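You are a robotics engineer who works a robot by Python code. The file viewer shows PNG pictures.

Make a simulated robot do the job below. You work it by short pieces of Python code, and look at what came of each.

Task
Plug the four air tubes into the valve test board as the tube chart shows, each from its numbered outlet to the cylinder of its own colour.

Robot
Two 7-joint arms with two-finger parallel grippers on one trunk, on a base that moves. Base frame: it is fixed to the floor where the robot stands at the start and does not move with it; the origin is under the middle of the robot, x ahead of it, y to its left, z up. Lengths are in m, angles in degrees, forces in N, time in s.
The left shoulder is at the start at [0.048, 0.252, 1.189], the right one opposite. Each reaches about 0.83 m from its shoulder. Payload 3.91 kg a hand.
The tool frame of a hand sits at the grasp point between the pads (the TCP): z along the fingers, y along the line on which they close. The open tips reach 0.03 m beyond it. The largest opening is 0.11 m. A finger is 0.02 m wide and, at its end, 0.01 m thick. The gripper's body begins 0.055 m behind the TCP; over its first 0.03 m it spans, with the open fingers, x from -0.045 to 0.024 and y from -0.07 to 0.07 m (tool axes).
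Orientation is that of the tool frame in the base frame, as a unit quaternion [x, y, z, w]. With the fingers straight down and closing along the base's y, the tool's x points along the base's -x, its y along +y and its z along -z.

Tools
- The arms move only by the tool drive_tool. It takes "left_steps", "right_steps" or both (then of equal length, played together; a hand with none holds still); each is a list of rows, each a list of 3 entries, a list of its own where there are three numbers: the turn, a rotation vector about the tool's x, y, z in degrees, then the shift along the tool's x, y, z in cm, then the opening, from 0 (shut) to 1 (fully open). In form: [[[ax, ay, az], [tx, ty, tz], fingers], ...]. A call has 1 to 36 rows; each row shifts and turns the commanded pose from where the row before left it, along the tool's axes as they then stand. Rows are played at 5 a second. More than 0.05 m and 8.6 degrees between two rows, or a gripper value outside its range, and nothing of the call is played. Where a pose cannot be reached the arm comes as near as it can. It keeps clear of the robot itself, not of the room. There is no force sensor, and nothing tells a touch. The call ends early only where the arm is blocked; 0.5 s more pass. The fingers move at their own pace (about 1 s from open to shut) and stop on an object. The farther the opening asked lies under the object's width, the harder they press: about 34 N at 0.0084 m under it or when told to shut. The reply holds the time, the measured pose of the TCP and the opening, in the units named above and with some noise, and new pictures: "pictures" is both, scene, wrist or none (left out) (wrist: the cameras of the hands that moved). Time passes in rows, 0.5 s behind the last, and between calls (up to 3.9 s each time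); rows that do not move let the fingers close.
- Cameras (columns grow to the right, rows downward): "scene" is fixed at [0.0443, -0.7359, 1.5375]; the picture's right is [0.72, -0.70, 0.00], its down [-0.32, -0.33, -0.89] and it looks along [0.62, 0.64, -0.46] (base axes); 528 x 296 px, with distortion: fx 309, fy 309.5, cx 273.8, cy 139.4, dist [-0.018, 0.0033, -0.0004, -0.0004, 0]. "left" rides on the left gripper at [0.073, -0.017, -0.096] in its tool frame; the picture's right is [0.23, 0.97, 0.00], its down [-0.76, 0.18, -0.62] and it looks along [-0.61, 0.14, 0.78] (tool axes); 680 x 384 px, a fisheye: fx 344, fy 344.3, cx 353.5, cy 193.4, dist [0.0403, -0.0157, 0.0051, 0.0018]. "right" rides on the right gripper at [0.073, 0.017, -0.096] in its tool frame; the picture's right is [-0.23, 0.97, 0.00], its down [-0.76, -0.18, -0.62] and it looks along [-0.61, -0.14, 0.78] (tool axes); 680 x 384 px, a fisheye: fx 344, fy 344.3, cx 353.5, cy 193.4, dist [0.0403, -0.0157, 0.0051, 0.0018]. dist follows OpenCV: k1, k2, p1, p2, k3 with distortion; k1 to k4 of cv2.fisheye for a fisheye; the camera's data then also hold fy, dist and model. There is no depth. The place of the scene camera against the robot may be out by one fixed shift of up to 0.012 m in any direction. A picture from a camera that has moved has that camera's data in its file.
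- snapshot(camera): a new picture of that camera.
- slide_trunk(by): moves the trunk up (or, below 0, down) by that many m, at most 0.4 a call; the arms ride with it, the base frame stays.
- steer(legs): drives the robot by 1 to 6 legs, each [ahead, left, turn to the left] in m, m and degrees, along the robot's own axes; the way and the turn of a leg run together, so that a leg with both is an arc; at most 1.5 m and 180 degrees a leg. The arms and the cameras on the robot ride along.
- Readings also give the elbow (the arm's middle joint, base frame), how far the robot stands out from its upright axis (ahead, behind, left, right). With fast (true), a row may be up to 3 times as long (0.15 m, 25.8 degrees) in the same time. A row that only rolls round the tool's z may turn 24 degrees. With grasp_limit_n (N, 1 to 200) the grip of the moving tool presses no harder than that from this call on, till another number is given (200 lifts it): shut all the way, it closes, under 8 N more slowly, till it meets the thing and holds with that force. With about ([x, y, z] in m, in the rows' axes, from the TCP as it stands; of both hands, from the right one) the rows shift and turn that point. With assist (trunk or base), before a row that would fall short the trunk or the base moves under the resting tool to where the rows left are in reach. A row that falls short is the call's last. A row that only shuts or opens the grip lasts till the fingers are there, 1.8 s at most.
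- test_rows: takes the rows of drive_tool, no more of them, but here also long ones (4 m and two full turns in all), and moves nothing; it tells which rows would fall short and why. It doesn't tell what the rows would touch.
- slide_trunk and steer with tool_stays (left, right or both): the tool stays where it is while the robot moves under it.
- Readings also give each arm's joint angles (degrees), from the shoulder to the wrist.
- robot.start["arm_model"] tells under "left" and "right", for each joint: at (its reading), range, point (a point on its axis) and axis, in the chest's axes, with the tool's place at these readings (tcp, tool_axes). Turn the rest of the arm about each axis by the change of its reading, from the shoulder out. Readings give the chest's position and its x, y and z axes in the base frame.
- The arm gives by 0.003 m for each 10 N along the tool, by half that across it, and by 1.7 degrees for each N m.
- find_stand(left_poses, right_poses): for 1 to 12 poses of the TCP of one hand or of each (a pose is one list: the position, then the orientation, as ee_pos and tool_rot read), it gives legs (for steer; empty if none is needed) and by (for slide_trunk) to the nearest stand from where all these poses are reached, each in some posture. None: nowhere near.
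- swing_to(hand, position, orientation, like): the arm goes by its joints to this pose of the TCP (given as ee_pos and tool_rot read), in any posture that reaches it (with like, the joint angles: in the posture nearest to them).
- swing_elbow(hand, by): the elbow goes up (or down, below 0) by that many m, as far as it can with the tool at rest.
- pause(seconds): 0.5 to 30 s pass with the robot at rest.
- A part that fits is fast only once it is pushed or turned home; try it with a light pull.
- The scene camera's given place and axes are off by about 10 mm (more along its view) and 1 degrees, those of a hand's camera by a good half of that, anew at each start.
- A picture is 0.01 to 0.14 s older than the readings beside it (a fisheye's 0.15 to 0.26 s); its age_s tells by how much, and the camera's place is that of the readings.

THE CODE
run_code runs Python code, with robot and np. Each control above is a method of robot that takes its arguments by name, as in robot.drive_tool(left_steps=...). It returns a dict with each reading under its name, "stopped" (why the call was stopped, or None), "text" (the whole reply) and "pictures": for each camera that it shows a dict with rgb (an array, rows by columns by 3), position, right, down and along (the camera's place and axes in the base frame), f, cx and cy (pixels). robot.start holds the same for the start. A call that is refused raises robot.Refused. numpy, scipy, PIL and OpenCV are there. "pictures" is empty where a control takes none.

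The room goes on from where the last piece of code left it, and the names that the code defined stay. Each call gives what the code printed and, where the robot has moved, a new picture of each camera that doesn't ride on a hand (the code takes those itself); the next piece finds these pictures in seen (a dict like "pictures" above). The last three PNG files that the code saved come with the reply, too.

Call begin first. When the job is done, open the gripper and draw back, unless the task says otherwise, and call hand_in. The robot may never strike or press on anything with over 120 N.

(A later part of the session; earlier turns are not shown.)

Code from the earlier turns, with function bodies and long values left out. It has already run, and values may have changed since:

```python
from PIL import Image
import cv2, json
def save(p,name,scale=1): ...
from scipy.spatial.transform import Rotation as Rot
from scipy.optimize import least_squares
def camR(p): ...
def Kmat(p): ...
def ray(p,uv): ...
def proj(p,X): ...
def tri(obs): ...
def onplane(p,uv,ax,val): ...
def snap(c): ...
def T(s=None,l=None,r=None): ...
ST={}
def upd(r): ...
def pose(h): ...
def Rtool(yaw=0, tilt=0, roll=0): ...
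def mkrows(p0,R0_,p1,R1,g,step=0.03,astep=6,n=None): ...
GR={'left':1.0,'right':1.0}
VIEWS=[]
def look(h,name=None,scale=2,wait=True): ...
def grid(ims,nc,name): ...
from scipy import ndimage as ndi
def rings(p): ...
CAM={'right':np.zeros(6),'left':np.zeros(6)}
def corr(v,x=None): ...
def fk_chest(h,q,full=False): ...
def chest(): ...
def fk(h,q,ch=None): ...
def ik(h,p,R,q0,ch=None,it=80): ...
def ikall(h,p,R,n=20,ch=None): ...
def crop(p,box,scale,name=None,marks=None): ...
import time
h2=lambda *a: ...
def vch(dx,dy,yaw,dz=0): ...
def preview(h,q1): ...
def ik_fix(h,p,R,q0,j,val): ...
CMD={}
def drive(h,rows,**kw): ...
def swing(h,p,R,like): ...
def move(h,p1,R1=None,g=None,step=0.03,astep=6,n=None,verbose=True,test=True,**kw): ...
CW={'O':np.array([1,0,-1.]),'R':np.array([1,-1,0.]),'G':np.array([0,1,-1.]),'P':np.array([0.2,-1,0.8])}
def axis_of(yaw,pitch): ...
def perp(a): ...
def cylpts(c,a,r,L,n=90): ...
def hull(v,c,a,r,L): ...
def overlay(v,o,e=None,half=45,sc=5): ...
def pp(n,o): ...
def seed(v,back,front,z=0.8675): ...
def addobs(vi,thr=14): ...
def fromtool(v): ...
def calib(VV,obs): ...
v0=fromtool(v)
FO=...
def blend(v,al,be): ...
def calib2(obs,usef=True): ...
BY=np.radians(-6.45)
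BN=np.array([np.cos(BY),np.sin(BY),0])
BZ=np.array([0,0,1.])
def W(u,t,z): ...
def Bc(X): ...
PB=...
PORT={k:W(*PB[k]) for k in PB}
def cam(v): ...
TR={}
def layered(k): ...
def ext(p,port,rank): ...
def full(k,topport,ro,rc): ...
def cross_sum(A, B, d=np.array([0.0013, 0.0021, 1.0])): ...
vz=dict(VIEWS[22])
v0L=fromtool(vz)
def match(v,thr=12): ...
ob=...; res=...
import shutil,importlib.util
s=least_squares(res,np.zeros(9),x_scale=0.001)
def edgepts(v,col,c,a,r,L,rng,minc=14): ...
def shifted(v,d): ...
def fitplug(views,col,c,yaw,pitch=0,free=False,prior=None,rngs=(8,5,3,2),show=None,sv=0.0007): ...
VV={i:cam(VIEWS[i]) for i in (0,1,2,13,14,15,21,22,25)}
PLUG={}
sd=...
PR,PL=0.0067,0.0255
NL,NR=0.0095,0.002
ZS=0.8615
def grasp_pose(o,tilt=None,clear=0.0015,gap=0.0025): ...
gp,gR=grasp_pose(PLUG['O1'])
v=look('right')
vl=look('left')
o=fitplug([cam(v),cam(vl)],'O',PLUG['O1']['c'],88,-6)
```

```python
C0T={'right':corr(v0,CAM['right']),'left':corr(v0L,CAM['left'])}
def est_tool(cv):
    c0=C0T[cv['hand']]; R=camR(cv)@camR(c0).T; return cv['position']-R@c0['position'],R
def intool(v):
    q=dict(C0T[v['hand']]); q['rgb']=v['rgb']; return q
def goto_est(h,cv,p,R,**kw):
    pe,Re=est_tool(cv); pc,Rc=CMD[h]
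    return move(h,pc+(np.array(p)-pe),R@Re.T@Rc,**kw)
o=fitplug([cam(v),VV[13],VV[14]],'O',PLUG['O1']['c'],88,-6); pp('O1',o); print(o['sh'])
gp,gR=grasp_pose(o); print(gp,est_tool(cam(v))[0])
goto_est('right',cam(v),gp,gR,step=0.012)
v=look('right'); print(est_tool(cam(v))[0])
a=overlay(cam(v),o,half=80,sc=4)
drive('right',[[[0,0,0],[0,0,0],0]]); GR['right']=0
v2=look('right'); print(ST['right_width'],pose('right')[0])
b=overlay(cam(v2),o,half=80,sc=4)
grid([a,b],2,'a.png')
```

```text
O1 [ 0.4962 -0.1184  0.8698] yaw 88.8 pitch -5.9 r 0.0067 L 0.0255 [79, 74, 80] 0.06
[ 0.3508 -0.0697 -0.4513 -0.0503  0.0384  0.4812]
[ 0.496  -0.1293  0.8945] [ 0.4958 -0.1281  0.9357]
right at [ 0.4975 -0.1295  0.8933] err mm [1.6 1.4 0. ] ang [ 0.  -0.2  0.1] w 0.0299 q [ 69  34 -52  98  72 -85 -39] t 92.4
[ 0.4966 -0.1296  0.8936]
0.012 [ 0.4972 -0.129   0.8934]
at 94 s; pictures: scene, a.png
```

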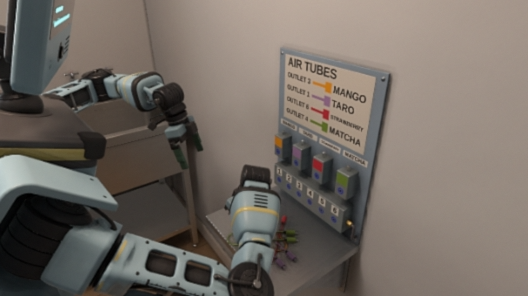

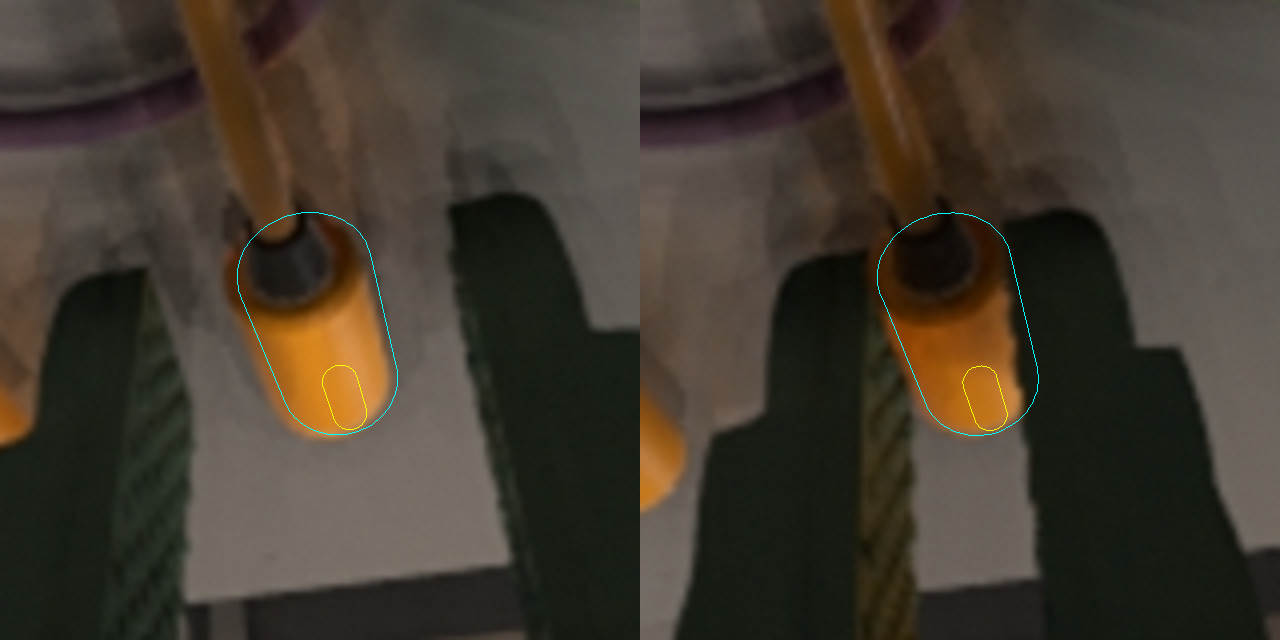

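```python
p,R=CMD['right']
move('right',p+[0,-0.025,0.07],R,step=0.012)
move('left',[0.44,0.17,1.08],Rtool(-55,15))
ql=np.array(ST['left_joint angles']); ql[4]+=180; ql[5]*=-1; ql[6]+=180
tp,tR=np.array([0.46,0.17,1.05]),Rtool(-80,15)
q,e,m,_=ik('left',tp,tR,ql); print(q,e,m); preview('left',q)
v=look('right'); save(v,'a.png',2); crop(snap('scene'),(170,130,370,296),5,'b.png');
```

```text
right at [ 0.4948 -0.1571  0.9641] err mm [-1.1 -1.2  0.8] ang [-0.2 -0.3  0.1] w 0.0127 q [ 74  37 -48 102  79 -92 -37] t 96.4
left at [0.4395 0.1663 1.0791] err mm [-0.5 -3.7 -0.9] ang [-0.2 -0.2  0.2] w 0.1101 q [ 120   50  -87  120  -84   81 -164] t 97.7
[111.7138  48.1385 -83.0151 112.2493  97.2534 -82.2856 -15.6964] 2.9365031188748026e-16 31.750719179578454
tcp [0.4379 0.1671 1.0798] wrist [0.4092 0.2078 1.2632] elbow [0.2826 0.4872 1.2286]
tcp [0.3999 0.0883 1.114 ] wrist [0.4146 0.2089 1.26  ] elbow [0.284  0.4863 1.2246]
tcp [0.396  0.0369 1.1823] wrist [0.42   0.21   1.2567] elbow [0.2855 0.4855 1.2206]
tcp [0.4364 0.0217 1.2467] wrist [0.4254 0.2113 1.2533] elbow [0.2868 0.4846 1.2166]
tcp [0.5041 0.0386 1.2704] wrist [0.4307 0.2126 1.2497] elbow [0.288  0.4838 1.2125]
tcp [0.5638 0.0736 1.2388] wrist [0.436  0.214  1.2459] elbow [0.2892 0.4829 1.2084]
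tcp [0.5813 0.1113 1.1668] wrist [0.4413 0.2154 1.2419] elbow [0.2903 0.482  1.2042]
tcp [0.5421 0.143  1.0913] wrist [0.4464 0.2169 1.2378] elbow [0.2914 0.4812 1.2   ]
tcp [0.46 0.17 1.05] wrist [0.4515 0.2185 1.2335] elbow [0.2923 0.4803 1.1958]
at 98 s; pictures: scene, a.png, b.png
```

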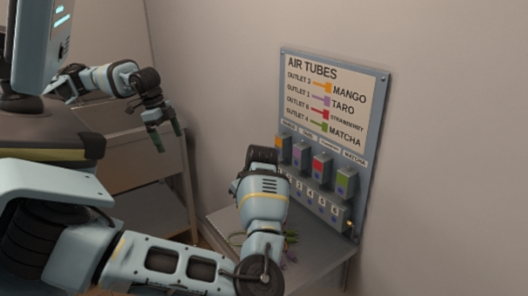

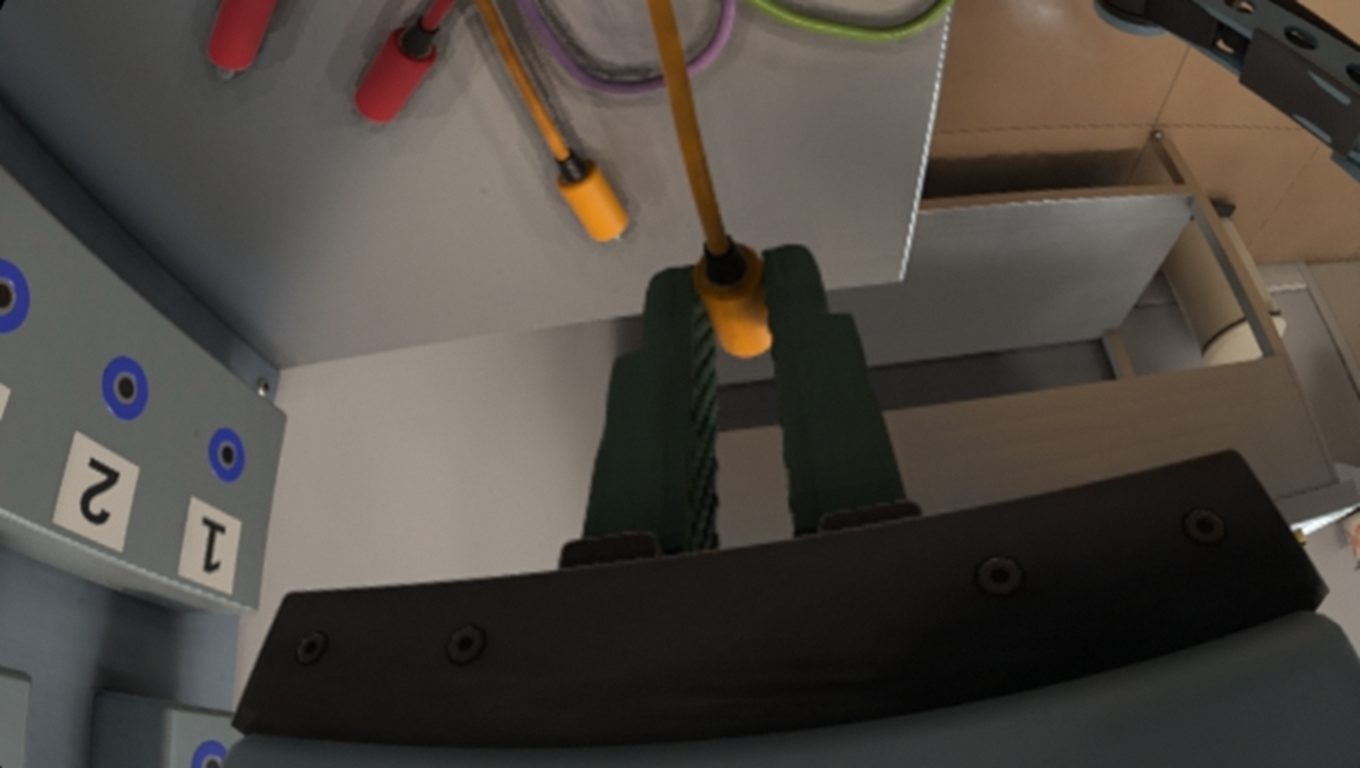

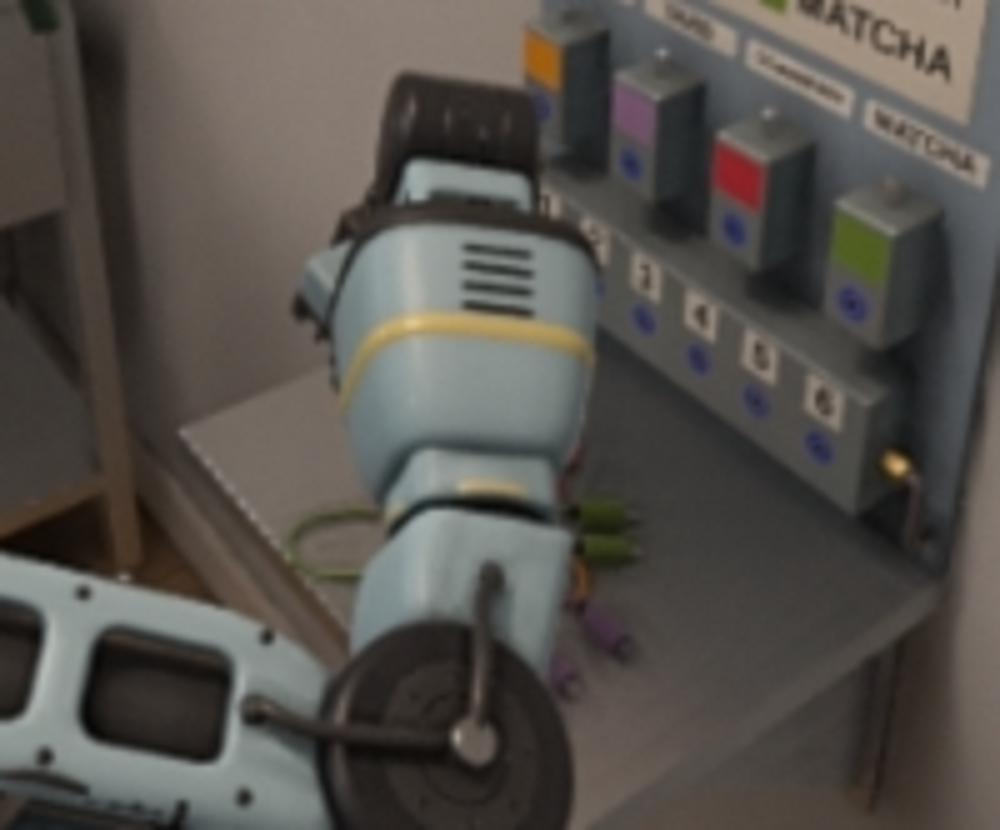

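```python
swing('left',tp,tR,q)
move('left',[0.53,0.07,1.02],Rtool(-88,50))
vl=look('left','a.png')
```

```text
left swung [0.4594 0.1694 1.0506] [110.0, 48.1, -81.1, 112.5, 96.3, -83.3, -15.3] [0.2933, 0.4819, 1.1905]
left at [0.5309 0.07   1.0193] err mm [ 0.9  0.  -0.7] ang [ 0.2 -0.1 -0.1] w 0.1101 q [ 91  38 -70  94 107 -59 -43] t 105.1
at 106 s; pictures: scene, a.png
```

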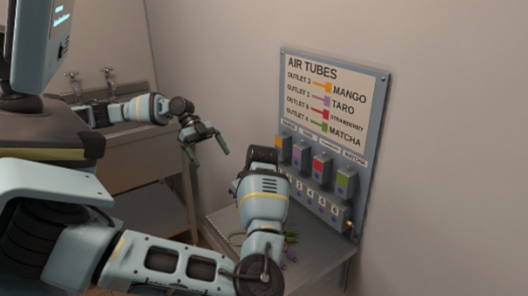

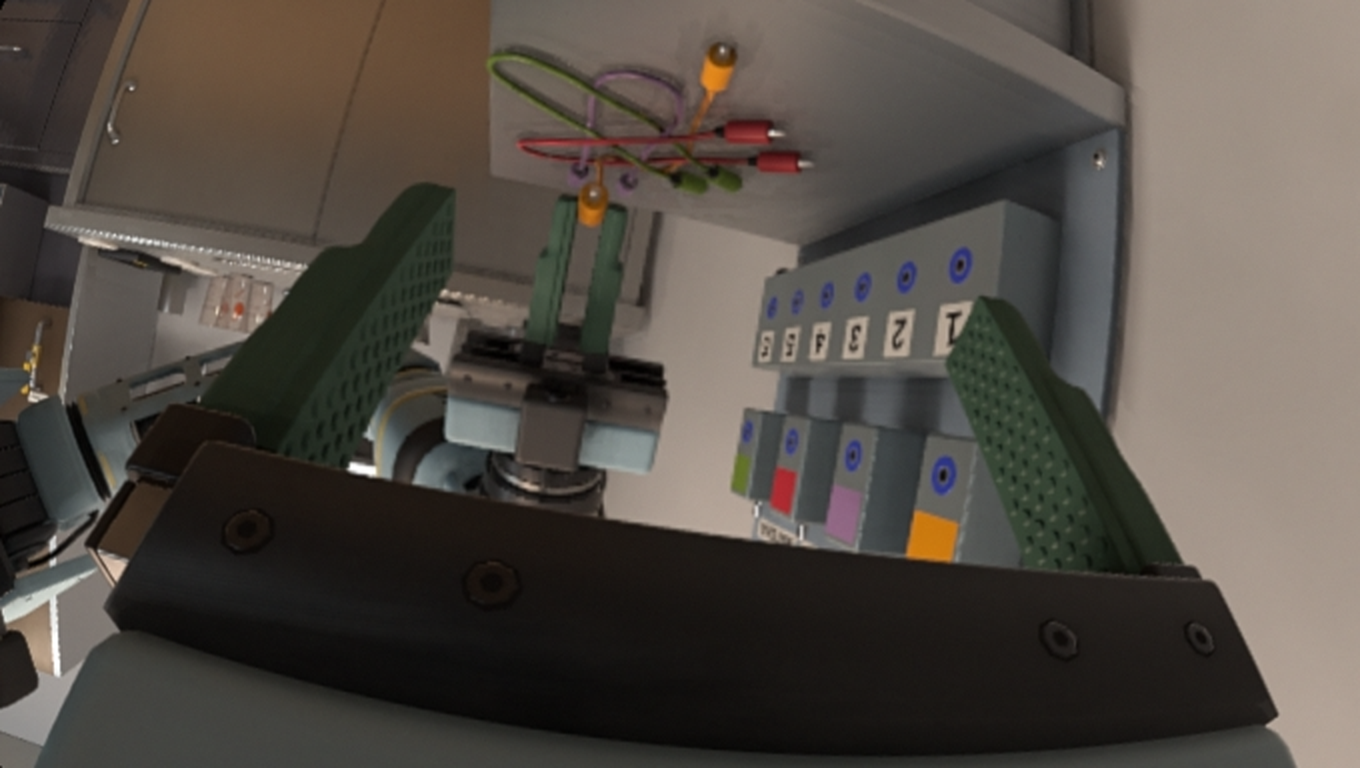

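```python
def show(v,name,box=None,scale=2,marks=None):
    if box is None: box=(0,0,680,384)
    a=crop(v,box,scale,marks=marks)[::-1,::-1]
    if name: Image.fromarray(np.ascontiguousarray(a)).save(name)
    return np.ascontiguousarray(a)
move('left',[0.42,0.0,1.0],Rtool(-60,40))
vl=look('left'); show(vl,'a.png',(150,0,530,260),4)
```

```text
left at [ 0.4196 -0.0008  1.0002] err mm [-0.4 -0.8  0.2] ang [ 0.2 -0.   0.2] w 0.1101 q [ 95  34 -82 126  57 -63  35] t 107.0
at 108 s; pictures: scene, a.png
```

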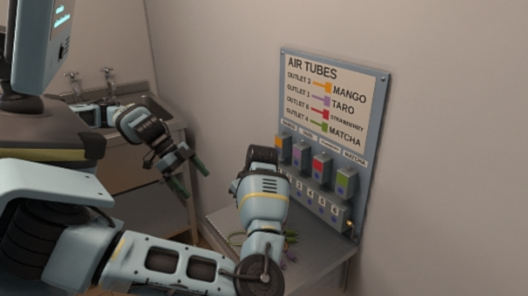

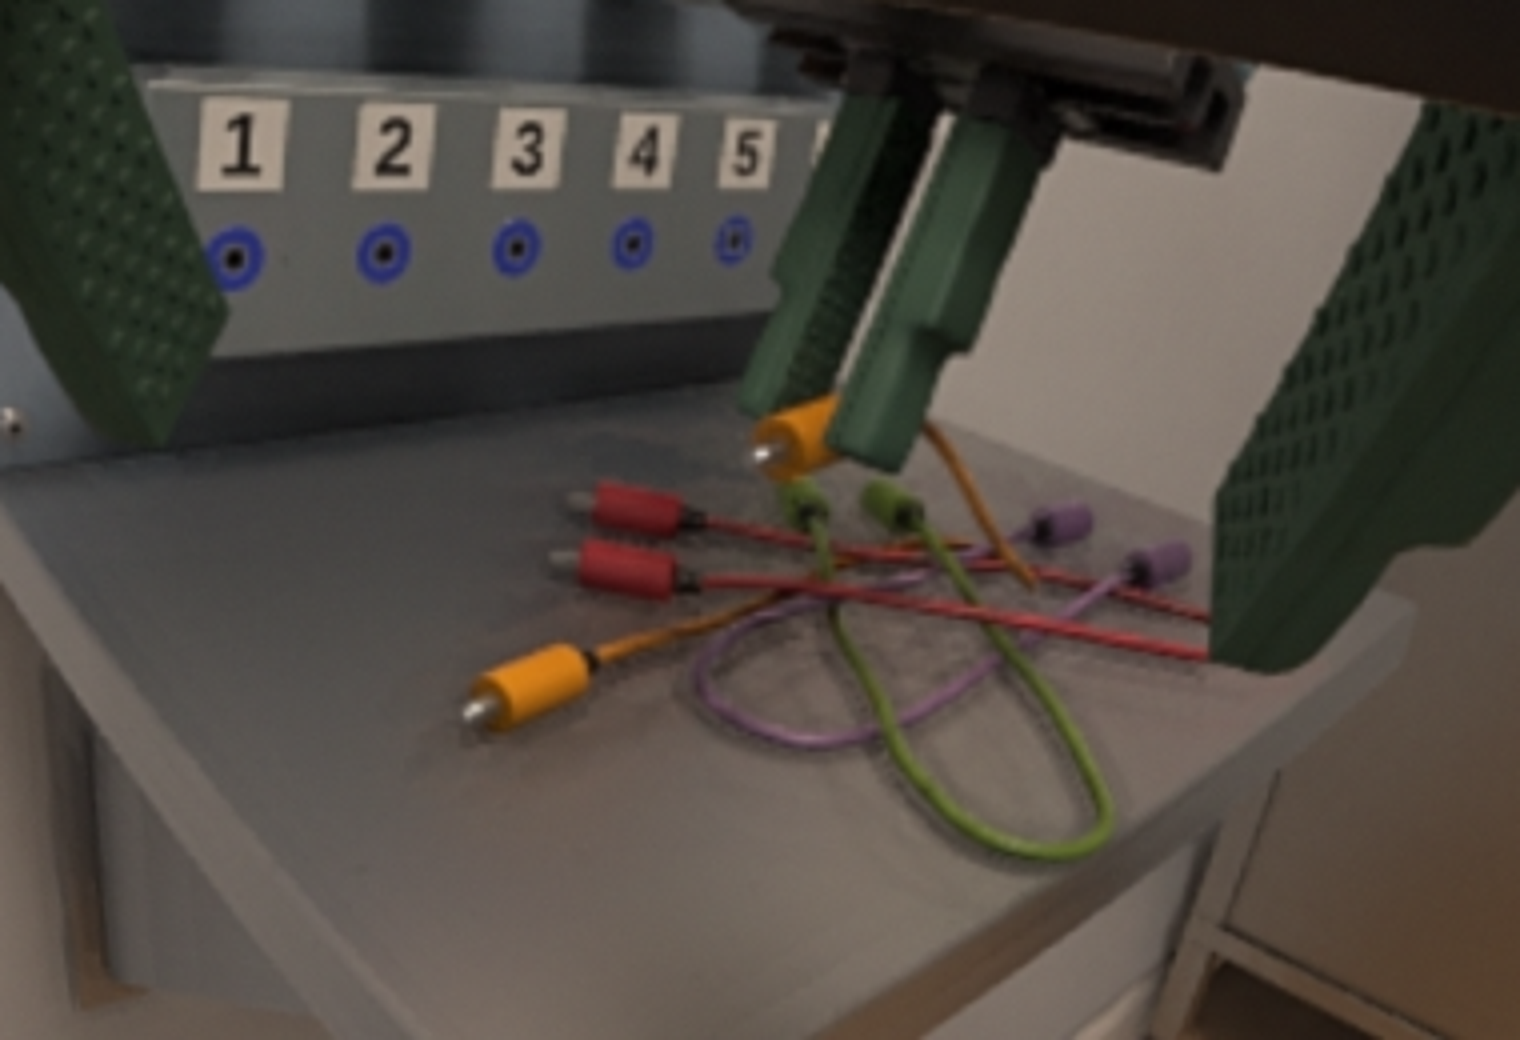

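```python
import os; print(os.cpu_count())
src=r'''
import numpy as np
from scipy.linalg import solve_banded
from scipy.spatial import cKDTree
N=66; H=0.0065; ZS=-0.075
COL='ORGP'
PB={**{'o%d'%(i+1):(0,0.125-0.05*i,0) for i in range(6)},**{k:(0,0.135-0.09*i,0.105) for i,k in enumerate(['cO','cP','cR','cG'])}}
rad=np.full((4,N),0.0036); rad[:,:4]=0.0067; rad[:,-4:]=0.0067; rad=rad.ravel()
tube=np.repeat(np.arange(4),N); idx=np.tile(np.arange(N),4)
class Sim:
    def __init__(s,lines):
        X=[]
        for P in lines:
            d=np.r_[0,np.cumsum(np.linalg.norm(np.diff(P,axis=0),axis=1))]; t=np.linspace(0,d[-1],N)
            X.append(np.stack([np.interp(t,d,P[:,k]) for k in range(3)],1))
        s.x=np.vstack(X); s.fix=np.zeros(4*N,bool); s.T=np.zeros(4); s.pen=0; s.log=[]
    def copy(s):
        import copy; return copy.deepcopy(s)
    def step(s,g=0.00012,kb=0.10):
        x=s.x; free=~s.fix
        Y=x.reshape(4,N,3); c=Y[:,:-2]-2*Y[:,1:-1]+Y[:,2:]; f=np.zeros_like(Y)
        f[:,:-2]-=c; f[:,1:-1]+=2*c; f[:,2:]-=c
        d=f.reshape(-1,3)*kb; d[:,2]-=g
        onsh=(x[:,0]<0.25)&(np.abs(x[:,1])<0.187)&(x[:,2]>ZS-0.004)
        gr=onsh&(x[:,2]<ZS+rad+0.0003)
        x0=x.copy(); x[free]+=d[free]
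        pr=cKDTree(x).query_pairs(0.015,output_type='ndarray')
        pr=pr[(tube[pr[:,0]]!=tube[pr[:,1]])|(np.abs(pr[:,0]-pr[:,1])>4)]
        i,j=pr.T; w=free.astype(float); lamT=0
        for it in range(3):
            e=np.diff(x,axis=0); l=np.linalg.norm(e,axis=1); n=e/l[:,None]; C=l-H
            ok=(idx[:-1]<N-1)&((w[:-1]+w[1:])>0); C=C*ok
            dg=np.where(ok,w[:-1]+w[1:]+2e-3,1); off=-w[1:-1]*np.einsum('ij,ij->i',n[:-1],n[1:])*ok[:-1]*ok[1:]
            lam=solve_banded((1,1),np.array([np.r_[0,off],dg,np.r_[off,0]]),C,check_finite=False)
            lam=np.clip(lam,-0.002,0.004); lamT=lamT+lam
            F=lam[:,None]*n; x[:-1]+=F*w[:-1,None]; x[1:]-=F*w[1:,None]
            e=x[j]-x[i]; l=np.linalg.norm(e,axis=1); p=rad[i]+rad[j]-l; m=p>0
            if m.any():
                F=e[m]/l[m,None]*(p[m]*0.42)[:,None]; D=np.zeros_like(x); np.add.at(D,j[m],F); np.add.at(D,i[m],-F); x+=D*w[:,None]
                s.pen=p[m].max()
            b=onsh&free; x[b,2]=np.maximum(x[b,2],ZS+rad[b])
            x[free,0]=np.maximum(x[free,0],np.where(x[free,2]>-0.035,0.003,-0.04))
        dh=x[:,:2]-x0[:,:2]; l=np.linalg.norm(dh,axis=1); m=gr&free
        x[m,:2]-=dh[m]*np.minimum(1,0.7*g/np.maximum(l[m],1e-12))[:,None]
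        s.T=np.array([lamT[k*N:k*N+N-1].max() for k in range(4)])/g/N
    def run(s,n):
        for _ in range(n): s.step()
    def ids(s,name):
        k=COL.index(name[0]); top=(name in('O1','R1','G1','P2')); return k*N+(np.arange(5) if top else N-1-np.arange(5))
    def carry(s,name,way,release=False,v=0.0004):
        I=s.ids(name); s.fix[I]=True; p=s.x[I[0]].copy(); d=s.x[I[0]]-s.x[I[4]]; y=np.arctan2(d[1],-d[0]); Tm=0
        for q,y1 in way:
            q=np.array([a if a is not None else b for a,b in zip(q,p)]); y1=y if y1 is None else np.radians(y1)
            n=int(max(np.linalg.norm(q-p)/v,abs(y1-y)*0.026/v,1))
            for t in np.arange(1,n+1)/n:
                yy=y+(y1-y)*t; s.x[I]=p+(q-p)*t-np.outer(np.arange(5)*H,[-np.cos(yy),np.sin(yy),0]); s.step()
            p,y=q,y1
        if release: s.fix[I]=False
        s.run(100); s.log.append((name,np.round(s.T,1)))
    def plug(s,name,port):
        u,t,z=PB[port]; zz=z+(0.03 if port[0]=='c' else 0.015)
        s.carry(name,[((None,None,-0.04),None),((None,None,min(zz,0.04)),None),((0.04,t,zz),0),((0.02,t,z),0),((0.002,t,z),0)])
'''
open('ropes.py','w').write(src); exec(src.replace('ZS','ZSS').replace('PB=','PB_=').replace('N=66; H=','N=66; H='),ns:={'PB':PB})
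lines=[]
for k in 'ORGP':
    P=layered(k); P[:,2]=-0.075+0.004+(P[:,2]+0.074)/0.006*0.0078
    e0=(P[0]-P[1]); e1=(P[-1]-P[-2]); P=np.vstack([P[0]+0.01*e0/np.linalg.norm(e0),P,P[-1]+0.01*e1/np.linalg.norm(e1)]); lines.append(P)
S=ns['Sim'](lines); t0=time.time(); S.run(500); print(time.time()-t0)
RGB={'O':(255,150,0),'R':(220,30,40),'G':(90,160,30),'P':(180,110,200)}
def draw(S,k=1000):
    im=np.full((330,440,3),235,np.uint8); cv2.rectangle(im,(33,10),(407,290),(200,200,200),-1)
    X=S.x; N=66; segs=[i for i in range(4*N-1) if i%N<N-1]
    for i in sorted(segs,key=lambda i:X[i,2]+X[i+1,2]):
        a,b=[(int(220-X[j,1]*k),int(40+X[j,0]*k)) for j in (i,i+1)]; th=11 if (i%N<3 or i%N>N-5) else 4
        cv2.line(im,a,b,RGB['ORGP'[i//N]],th,cv2.LINE_AA)
    return im
ims=[draw(S)]; S1=S.copy(); t0=time.time()
for n,p in [('O1','o3'),('R1','o6'),('G2','o4'),('P2','o1'),('G1','cG'),('R2','cR'),('P1','cP'),('O2','cO')]:
    S1.plug(n,p); ims.append(draw(S1))
print(time.time()-t0,S1.log); grid(ims,3,'a.png')
```

```text
2
0.77164626121521
12.313015699386597 [('O1', array([0.2, 0.1, 0.1, 0.1])), ('R1', array([0.2, 0.3, 0. , 0.1])), ('G2', array([0.2, 0.2, 0.3, 0. ])), ('P2', array([0.2, 0.3, 0.2, 0.3])), ('G1', array([0.2, 0.2, 0.5, 0.3])), ('R2', array([0.2, 0.4, 0.4, 0.3])), ('P1', array([0.2, 0.4, 0.5, 0.4])), ('O2', array([0.3, 0.4, 0.5, 0.5]))]
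at 108 s; pictures: a.png
```

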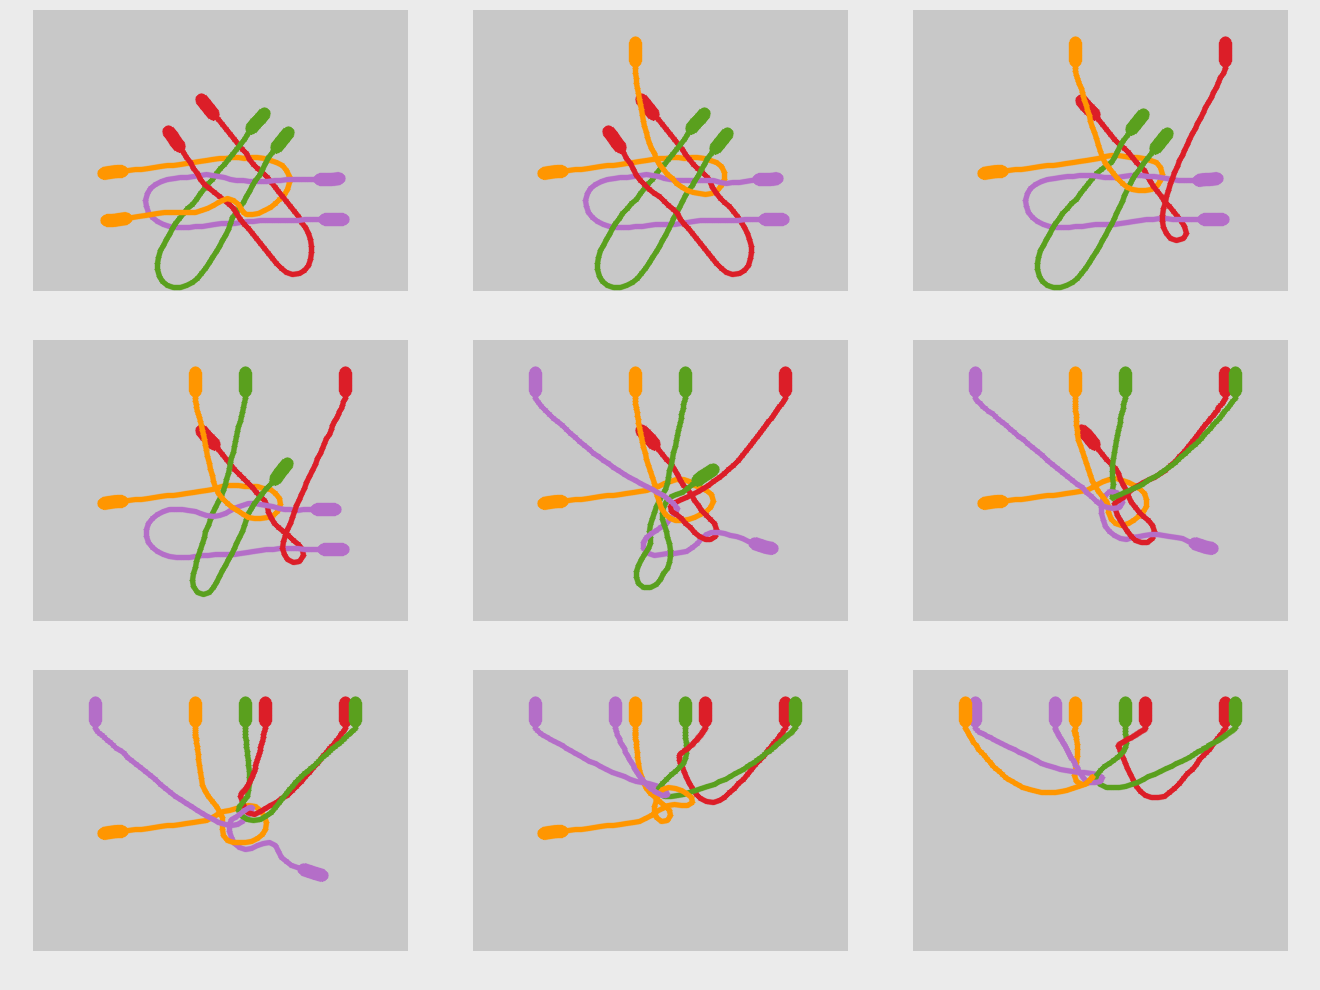

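```python
p,R=CMD['right']; print(Bc(p))
move('right',W(0.115,0.04,0.03),Rtool(35,24),step=0.01,astep=5)
vl=look('left'); show(vl,'a.png',(150,0,530,260),4)
v=look('right'); show(v,'b.png')
```

```text
[0.1765 0.0653 0.0268]
right at [ 0.555  -0.1881  0.9683] err mm [ 0.8 -0.2  1.9] ang [ 0.  -0.1  0.2] w 0.0127 q [ 74  37 -46 103  58 -89  13] t 110.2
at 111 s; pictures: scene, a.png, b.png
```

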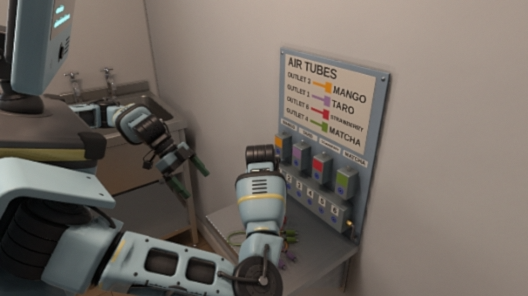

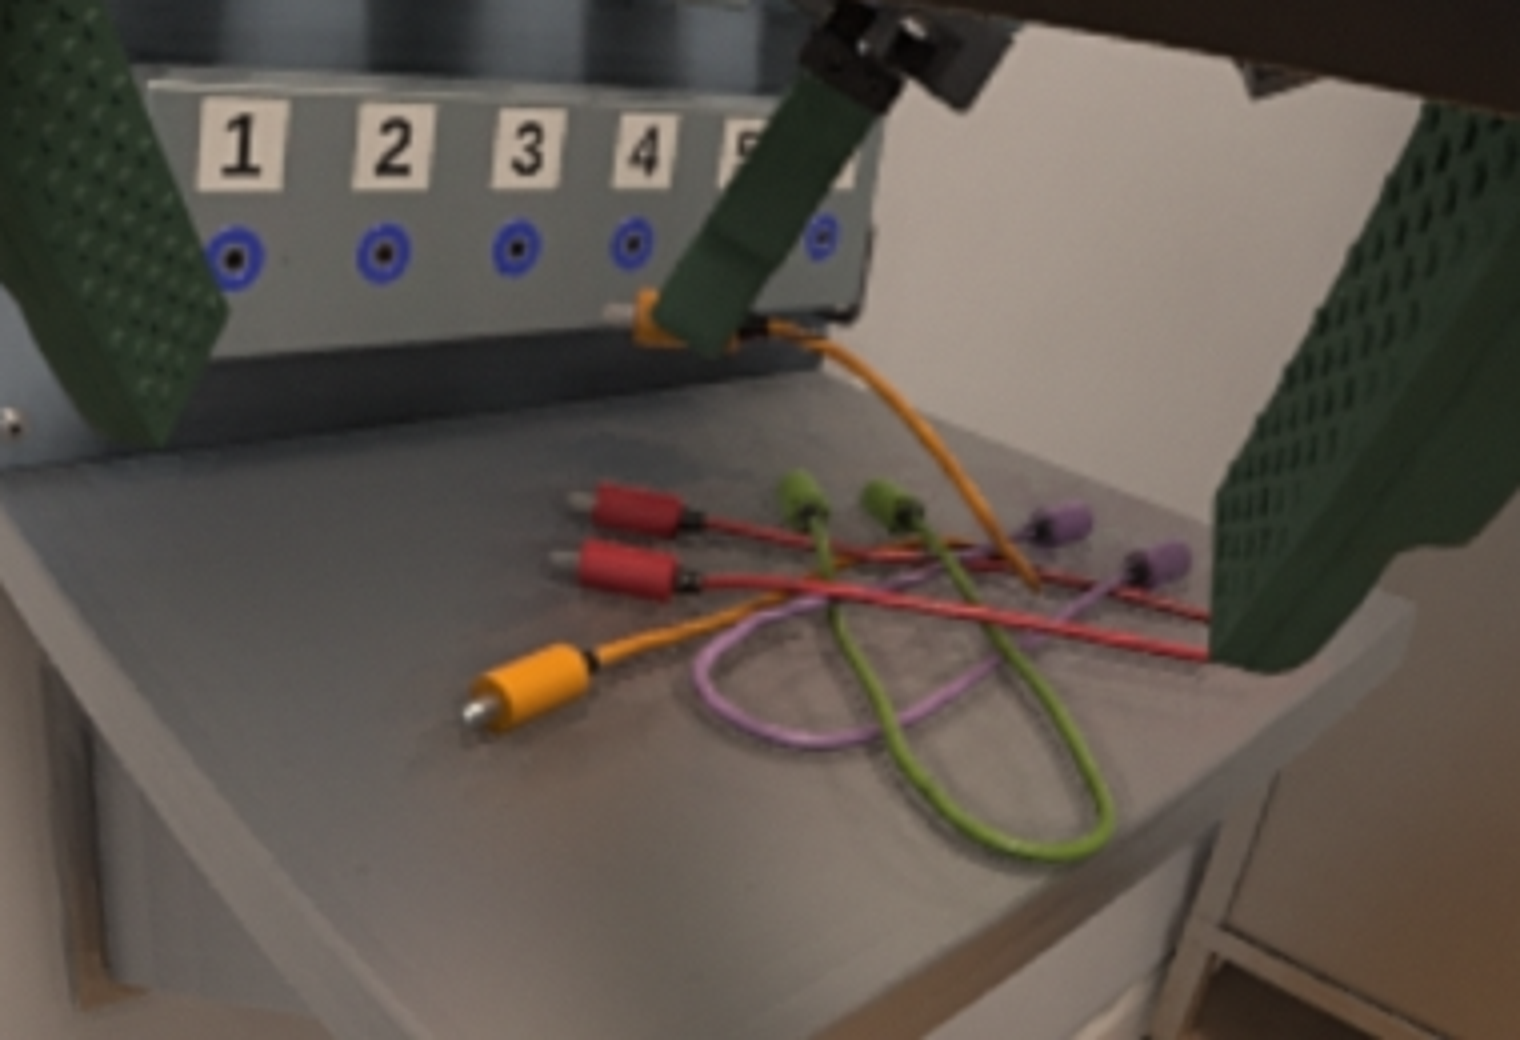

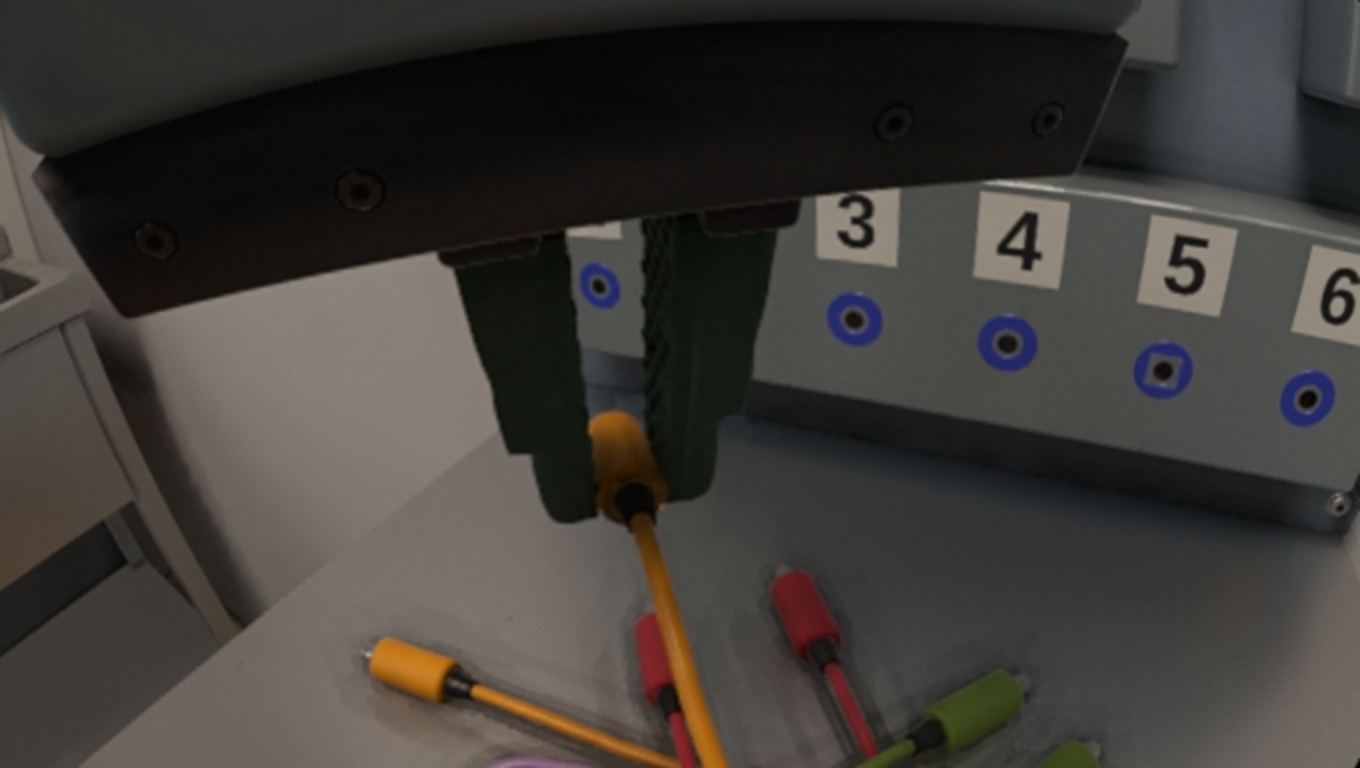

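```python
def simseq(seq,S0=None,every=False):
    S1=(S0 or S).copy(); ims=[]
    for it in seq:
        if len(it)==2: S1.plug(*it)
        else: S1.carry(it[0],it[1],release=True)
        im=draw(S1); cv2.putText(im,it[0]+'>'+(it[1] if len(it)==2 else 'park'),(5,320),0,0.7,(0,0,0),1); ims.append(im)
    return S1,ims
def tight(S1):
    S2=S1.copy(); out=[]
    for h in np.arange(0.0064,0.0049,-0.0001):
        ns['H']=h; S2.run(60); out.append(round(S2.T.max(),1))
    ns['H']=0.0065; return out
seqs={'C2':[('R2','o6'),('G2','o4'),('O2','o3'),('P1','o1'),('O1','cO'),('R1','cR'),('G1','cG'),('P2','cP')],
'C4':[('R2','o6'),('O1','o3'),('G2','o4'),('P2','o1'),('G1','cG'),('R1','cR'),('P1','cP'),('O2','cO')],
'C5':[('O1','o3'),('R1','o6'),('G1','o4'),('P2','o1'),('G2','cG'),('P1','cP'),('R2','cR'),('O2','cO')]}
IM=[]
for k,sq in seqs.items():
    S1,ims=simseq(sq); print(k,tight(S1)); IM+=[ims[i] for i in (0,3,5,7)]
grid(IM,4,'a.png')
```

```text
C2 [np.float64(0.6), np.float64(0.6), np.float64(0.6), np.float64(0.6), np.float64(0.7), np.float64(0.7), np.float64(0.6), np.float64(0.7), np.float64(0.5), np.float64(0.6), np.float64(0.6), np.float64(0.6), np.float64(0.6), np.float64(0.6), np.float64(0.6), np.float64(0.6)]
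C4 [np.float64(0.5), np.float64(0.5), np.float64(0.5), np.float64(0.5), np.float64(0.5), np.float64(0.6), np.float64(0.5), np.float64(0.6), np.float64(0.6), np.float64(0.6), np.float64(0.6), np.float64(0.6), np.float64(0.6), np.float64(0.6), np.float64(0.6), np.float64(0.6)]
C5 [np.float64(0.5), np.float64(0.6), np.float64(0.6), np.float64(0.6), np.float64(0.6), np.float64(0.6), np.float64(0.6), np.float64(0.7), np.float64(0.6), np.float64(0.7), np.float64(0.7), np.float64(0.7), np.float64(0.7), np.float64(0.7), np.float64(0.6), np.float64(0.7)]
at 111 s; pictures: a.png
```

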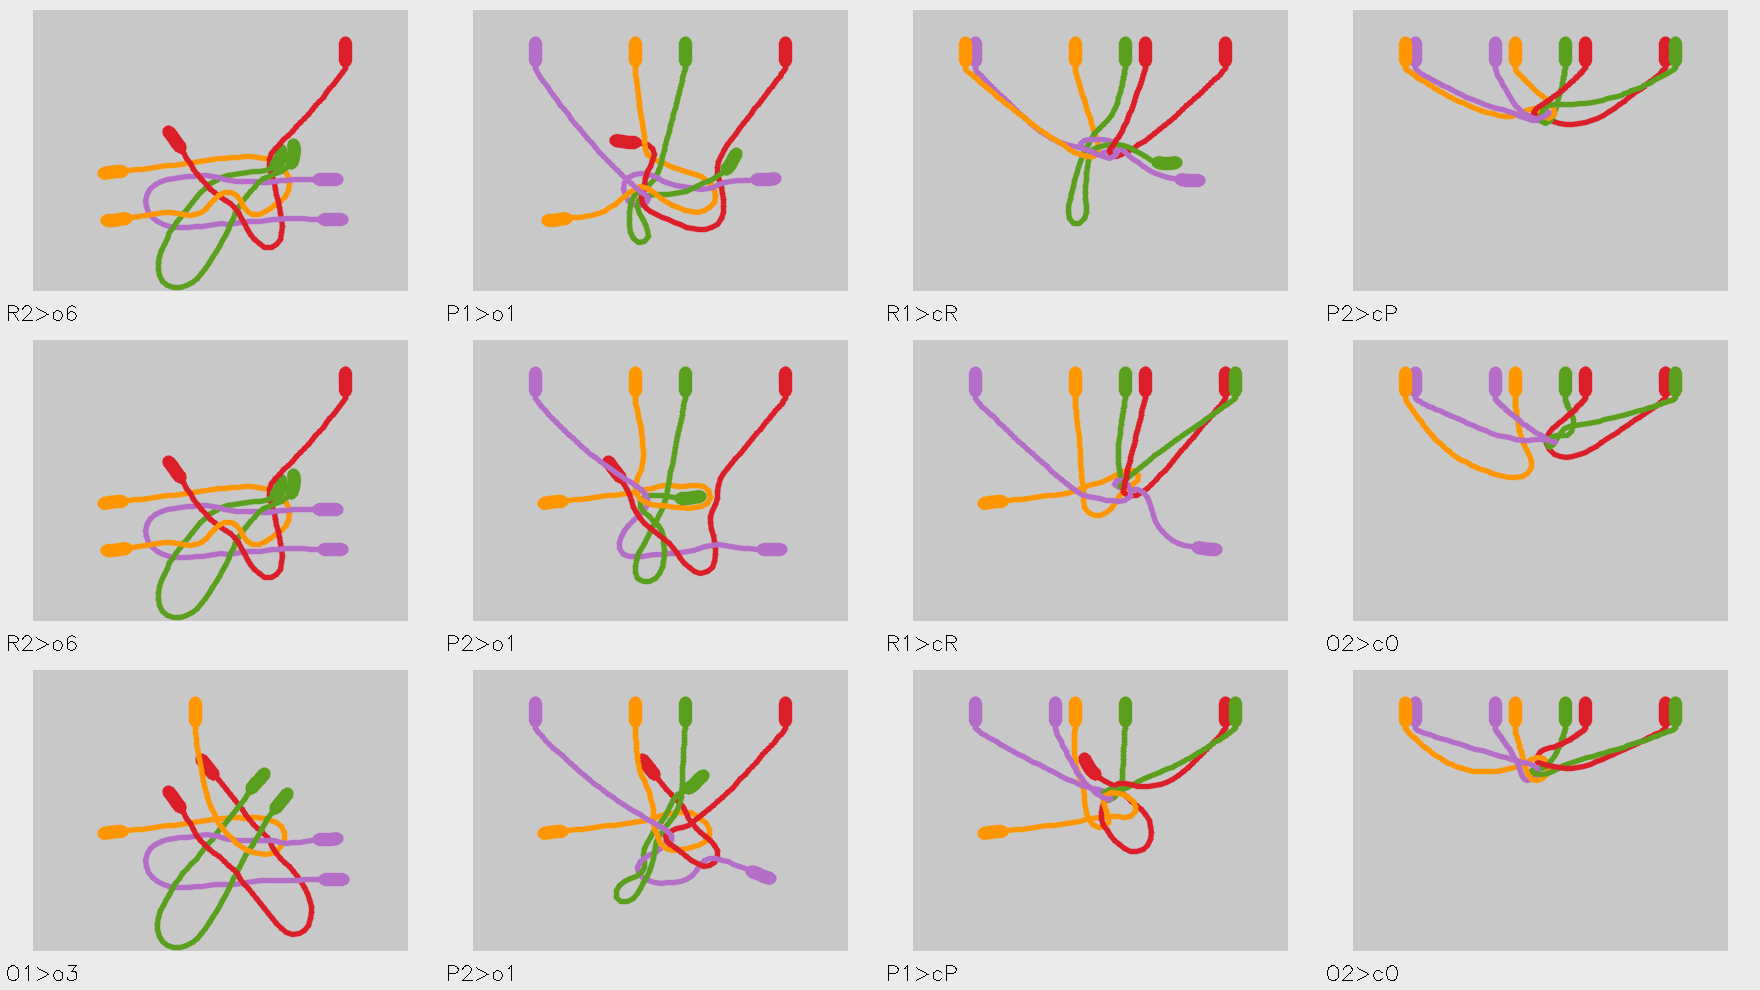

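```python
BYD=np.degrees(BY)
def refine(cv,thr=8,verbose=True):
    ob=match(cv,thr)
    if not ob: 
        if verbose: print('no rings')
        return cv
    def f(x):
        q=corr(cv,x); return np.r_[np.ravel([proj(q,PORT[k])[0]-uv for k,uv in ob])/0.15,x[:3]/np.radians(0.2),x[3:]/0.0012]
    s=least_squares(f,np.zeros(6),x_scale=0.001,loss='soft_l1')
    if verbose: print(cv['hand'],'rings',[k for k,_ in ob],'res px %.2f'%(np.abs(s.fun[:-6]).max()*0.15),np.degrees(s.x[:3]).round(2),(s.x[3:]*1000).round(1))
    return corr(cv,s.x)
def fingerhull(cv,tp,tR,w,side):
    pts=[[sx*0.0103,side*(w/2+0.0004+dy),z] for sx in(1,-1) for dy,z in [(0,0.0296),(0.0105,0.0296),(0,-0.03),(0.012,-0.03)]]
    P=np.array(pts); P=np.vstack([P,(P[[0,1,4,5]]+P[[2,3,6,7]])/2])
    return cv2.convexHull(proj(cv,tp+P@tR.T).astype(np.float32))
def addmask(cv,tp,tR,w,dil=1):
    side=np.sign((cv['position']-tp)@tR[:,1]); m=np.zeros(cv['rgb'].shape[:2],np.uint8)
    cv2.fillConvexPoly(m,np.round(fingerhull(cv,tp,tR,w,side)).astype(np.int32),1)
    q=dict(cv); q['mask']=ndi.binary_dilation(m>0,iterations=dil); return q
HOLD={}
def measure(col,h='right',obs=True,name='a.png',init=None,pw=1.0):
    v=look(h); cr=refine(cam(v)); tp,tR=est_tool(cr); w=v['width']
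    views=[addmask(cr,tp,tR,w)]
    if obs:
        vl=look('left' if h=='right' else 'right',wait=False); views.append(addmask(refine(cam(vl)),tp,tR,w))
    ct,at=init or (HOLD['c'],HOLD['a'])
    c=tp+tR@ct; a=tR@at
    def prior(y):
        return [((y[:3]-tp)@tR[:,1]-HOLD.get('y0',0))/0.0003*0.5*pw,axis_of(y[3],y[4])@tR[:,1]/np.radians(1)*0.5*pw]
    o=fitplug(views,col,c,np.degrees(np.arctan2(a[1],a[0])),np.degrees(np.arcsin(a[2])),prior=prior,rngs=(6,4,3,2),sv=0.0001)
    HOLD['c']=tR.T@(o['c']-tp); HOLD['a']=tR.T@o['a']; HOLD['col']=col
    tip=o['c']+o['a']*(PL/2+NL)
    print('in tool c',(HOLD['c']*1000).round(1),'rel tilt %.1f side %.1f'%(np.degrees(np.arctan2(HOLD['a'][2],-HOLD['a'][0])),np.degrees(np.arcsin(HOLD['a'][1]))),'| tip board mm',(Bc(tip)*1000).round(1),'yaw %.1f pitch %.1f'%(o['yaw']-BYD,o['pitch']),o['n'],round(o['mad'],2))
    o['tip']=tip; o['cr']=cr; o['views']=views
    if name: grid([np.ascontiguousarray(overlay(vv,o,None,half=hf,sc=sc)[::-1,::-1]) for vv,(hf,sc) in zip(views,[(60,5),(30,10)])],len(views),name)
    return o
def plug_pose(tip,a=BN,roll=0):
    # tool pose that puts the held plug's tip at 'tip' with its axis along a
    at=HOLD['a']; yt=np.array([0,1.,0]); yt=yt-at*(yt@at); yt/=np.linalg.norm(yt)
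    yw=np.cross(BZ,a); yw/=np.linalg.norm(yw); yw=Rot.from_rotvec(a*np.radians(roll)).apply(yw)
    R=np.c_[a,yw,np.cross(a,yw)]@np.c_[at,yt,np.cross(at,yt)].T
    return tip-R@(HOLD['c']+at*(PL/2+NL)),R
def sethold(o,tp,tR):
    c=tR.T@(o['c']-tp); c[1]=0; a=tR.T@o['a']; a[1]=0; HOLD['c']=c; HOLD['a']=a/np.linalg.norm(a)
HOLD['c']=np.array([0.0001,0,0.0262]); HOLD['a']=np.array([-np.cos(np.radians(30)),0,np.sin(np.radians(30))])
move('left',W(0.11,0.19,0.045),Rtool(-68,52))
tp,tR=plug_pose(W(0.02,0.025,0))
move('right',tp,tR,step=0.01,astep=5)
o=measure('O')
show(o['views'][1],'b.png')
```

```text
left at [ 0.5767 -0.0411  0.9817] err mm [ 0.7 -1.7  0.3] ang [ 0.1  0.1 -0.1] w 0.1101 q [ 93  23 -79  88  80 -41  -9] t 112.8
right at [ 0.6127 -0.2084  0.9599] err mm [0.8 1.1 0.7] ang [ 0.2 -0.1  0.1] w 0.0127 q [ 74  29 -47  95  34 -93  49] t 114.9
right rings ['o1', 'o2', 'o5', 'o6'] res px 0.03 [-0.02  0.01  0.08] [-0.6  0.5 -0. ]
left rings ['o1', 'o2', 'cP'] res px 0.07 [-0.2  -0.02 -0.15] [-0.9  0.7 -0.7]
in tool c [ 0.1 -0.1 26.9] rel tilt 27.4 side 0.4 | tip board mm [19.4 25.   1.6] yaw 0.7 pitch 2.5 [51, 15] 0.19
at 116 s; pictures: scene, a.png, b.png
```

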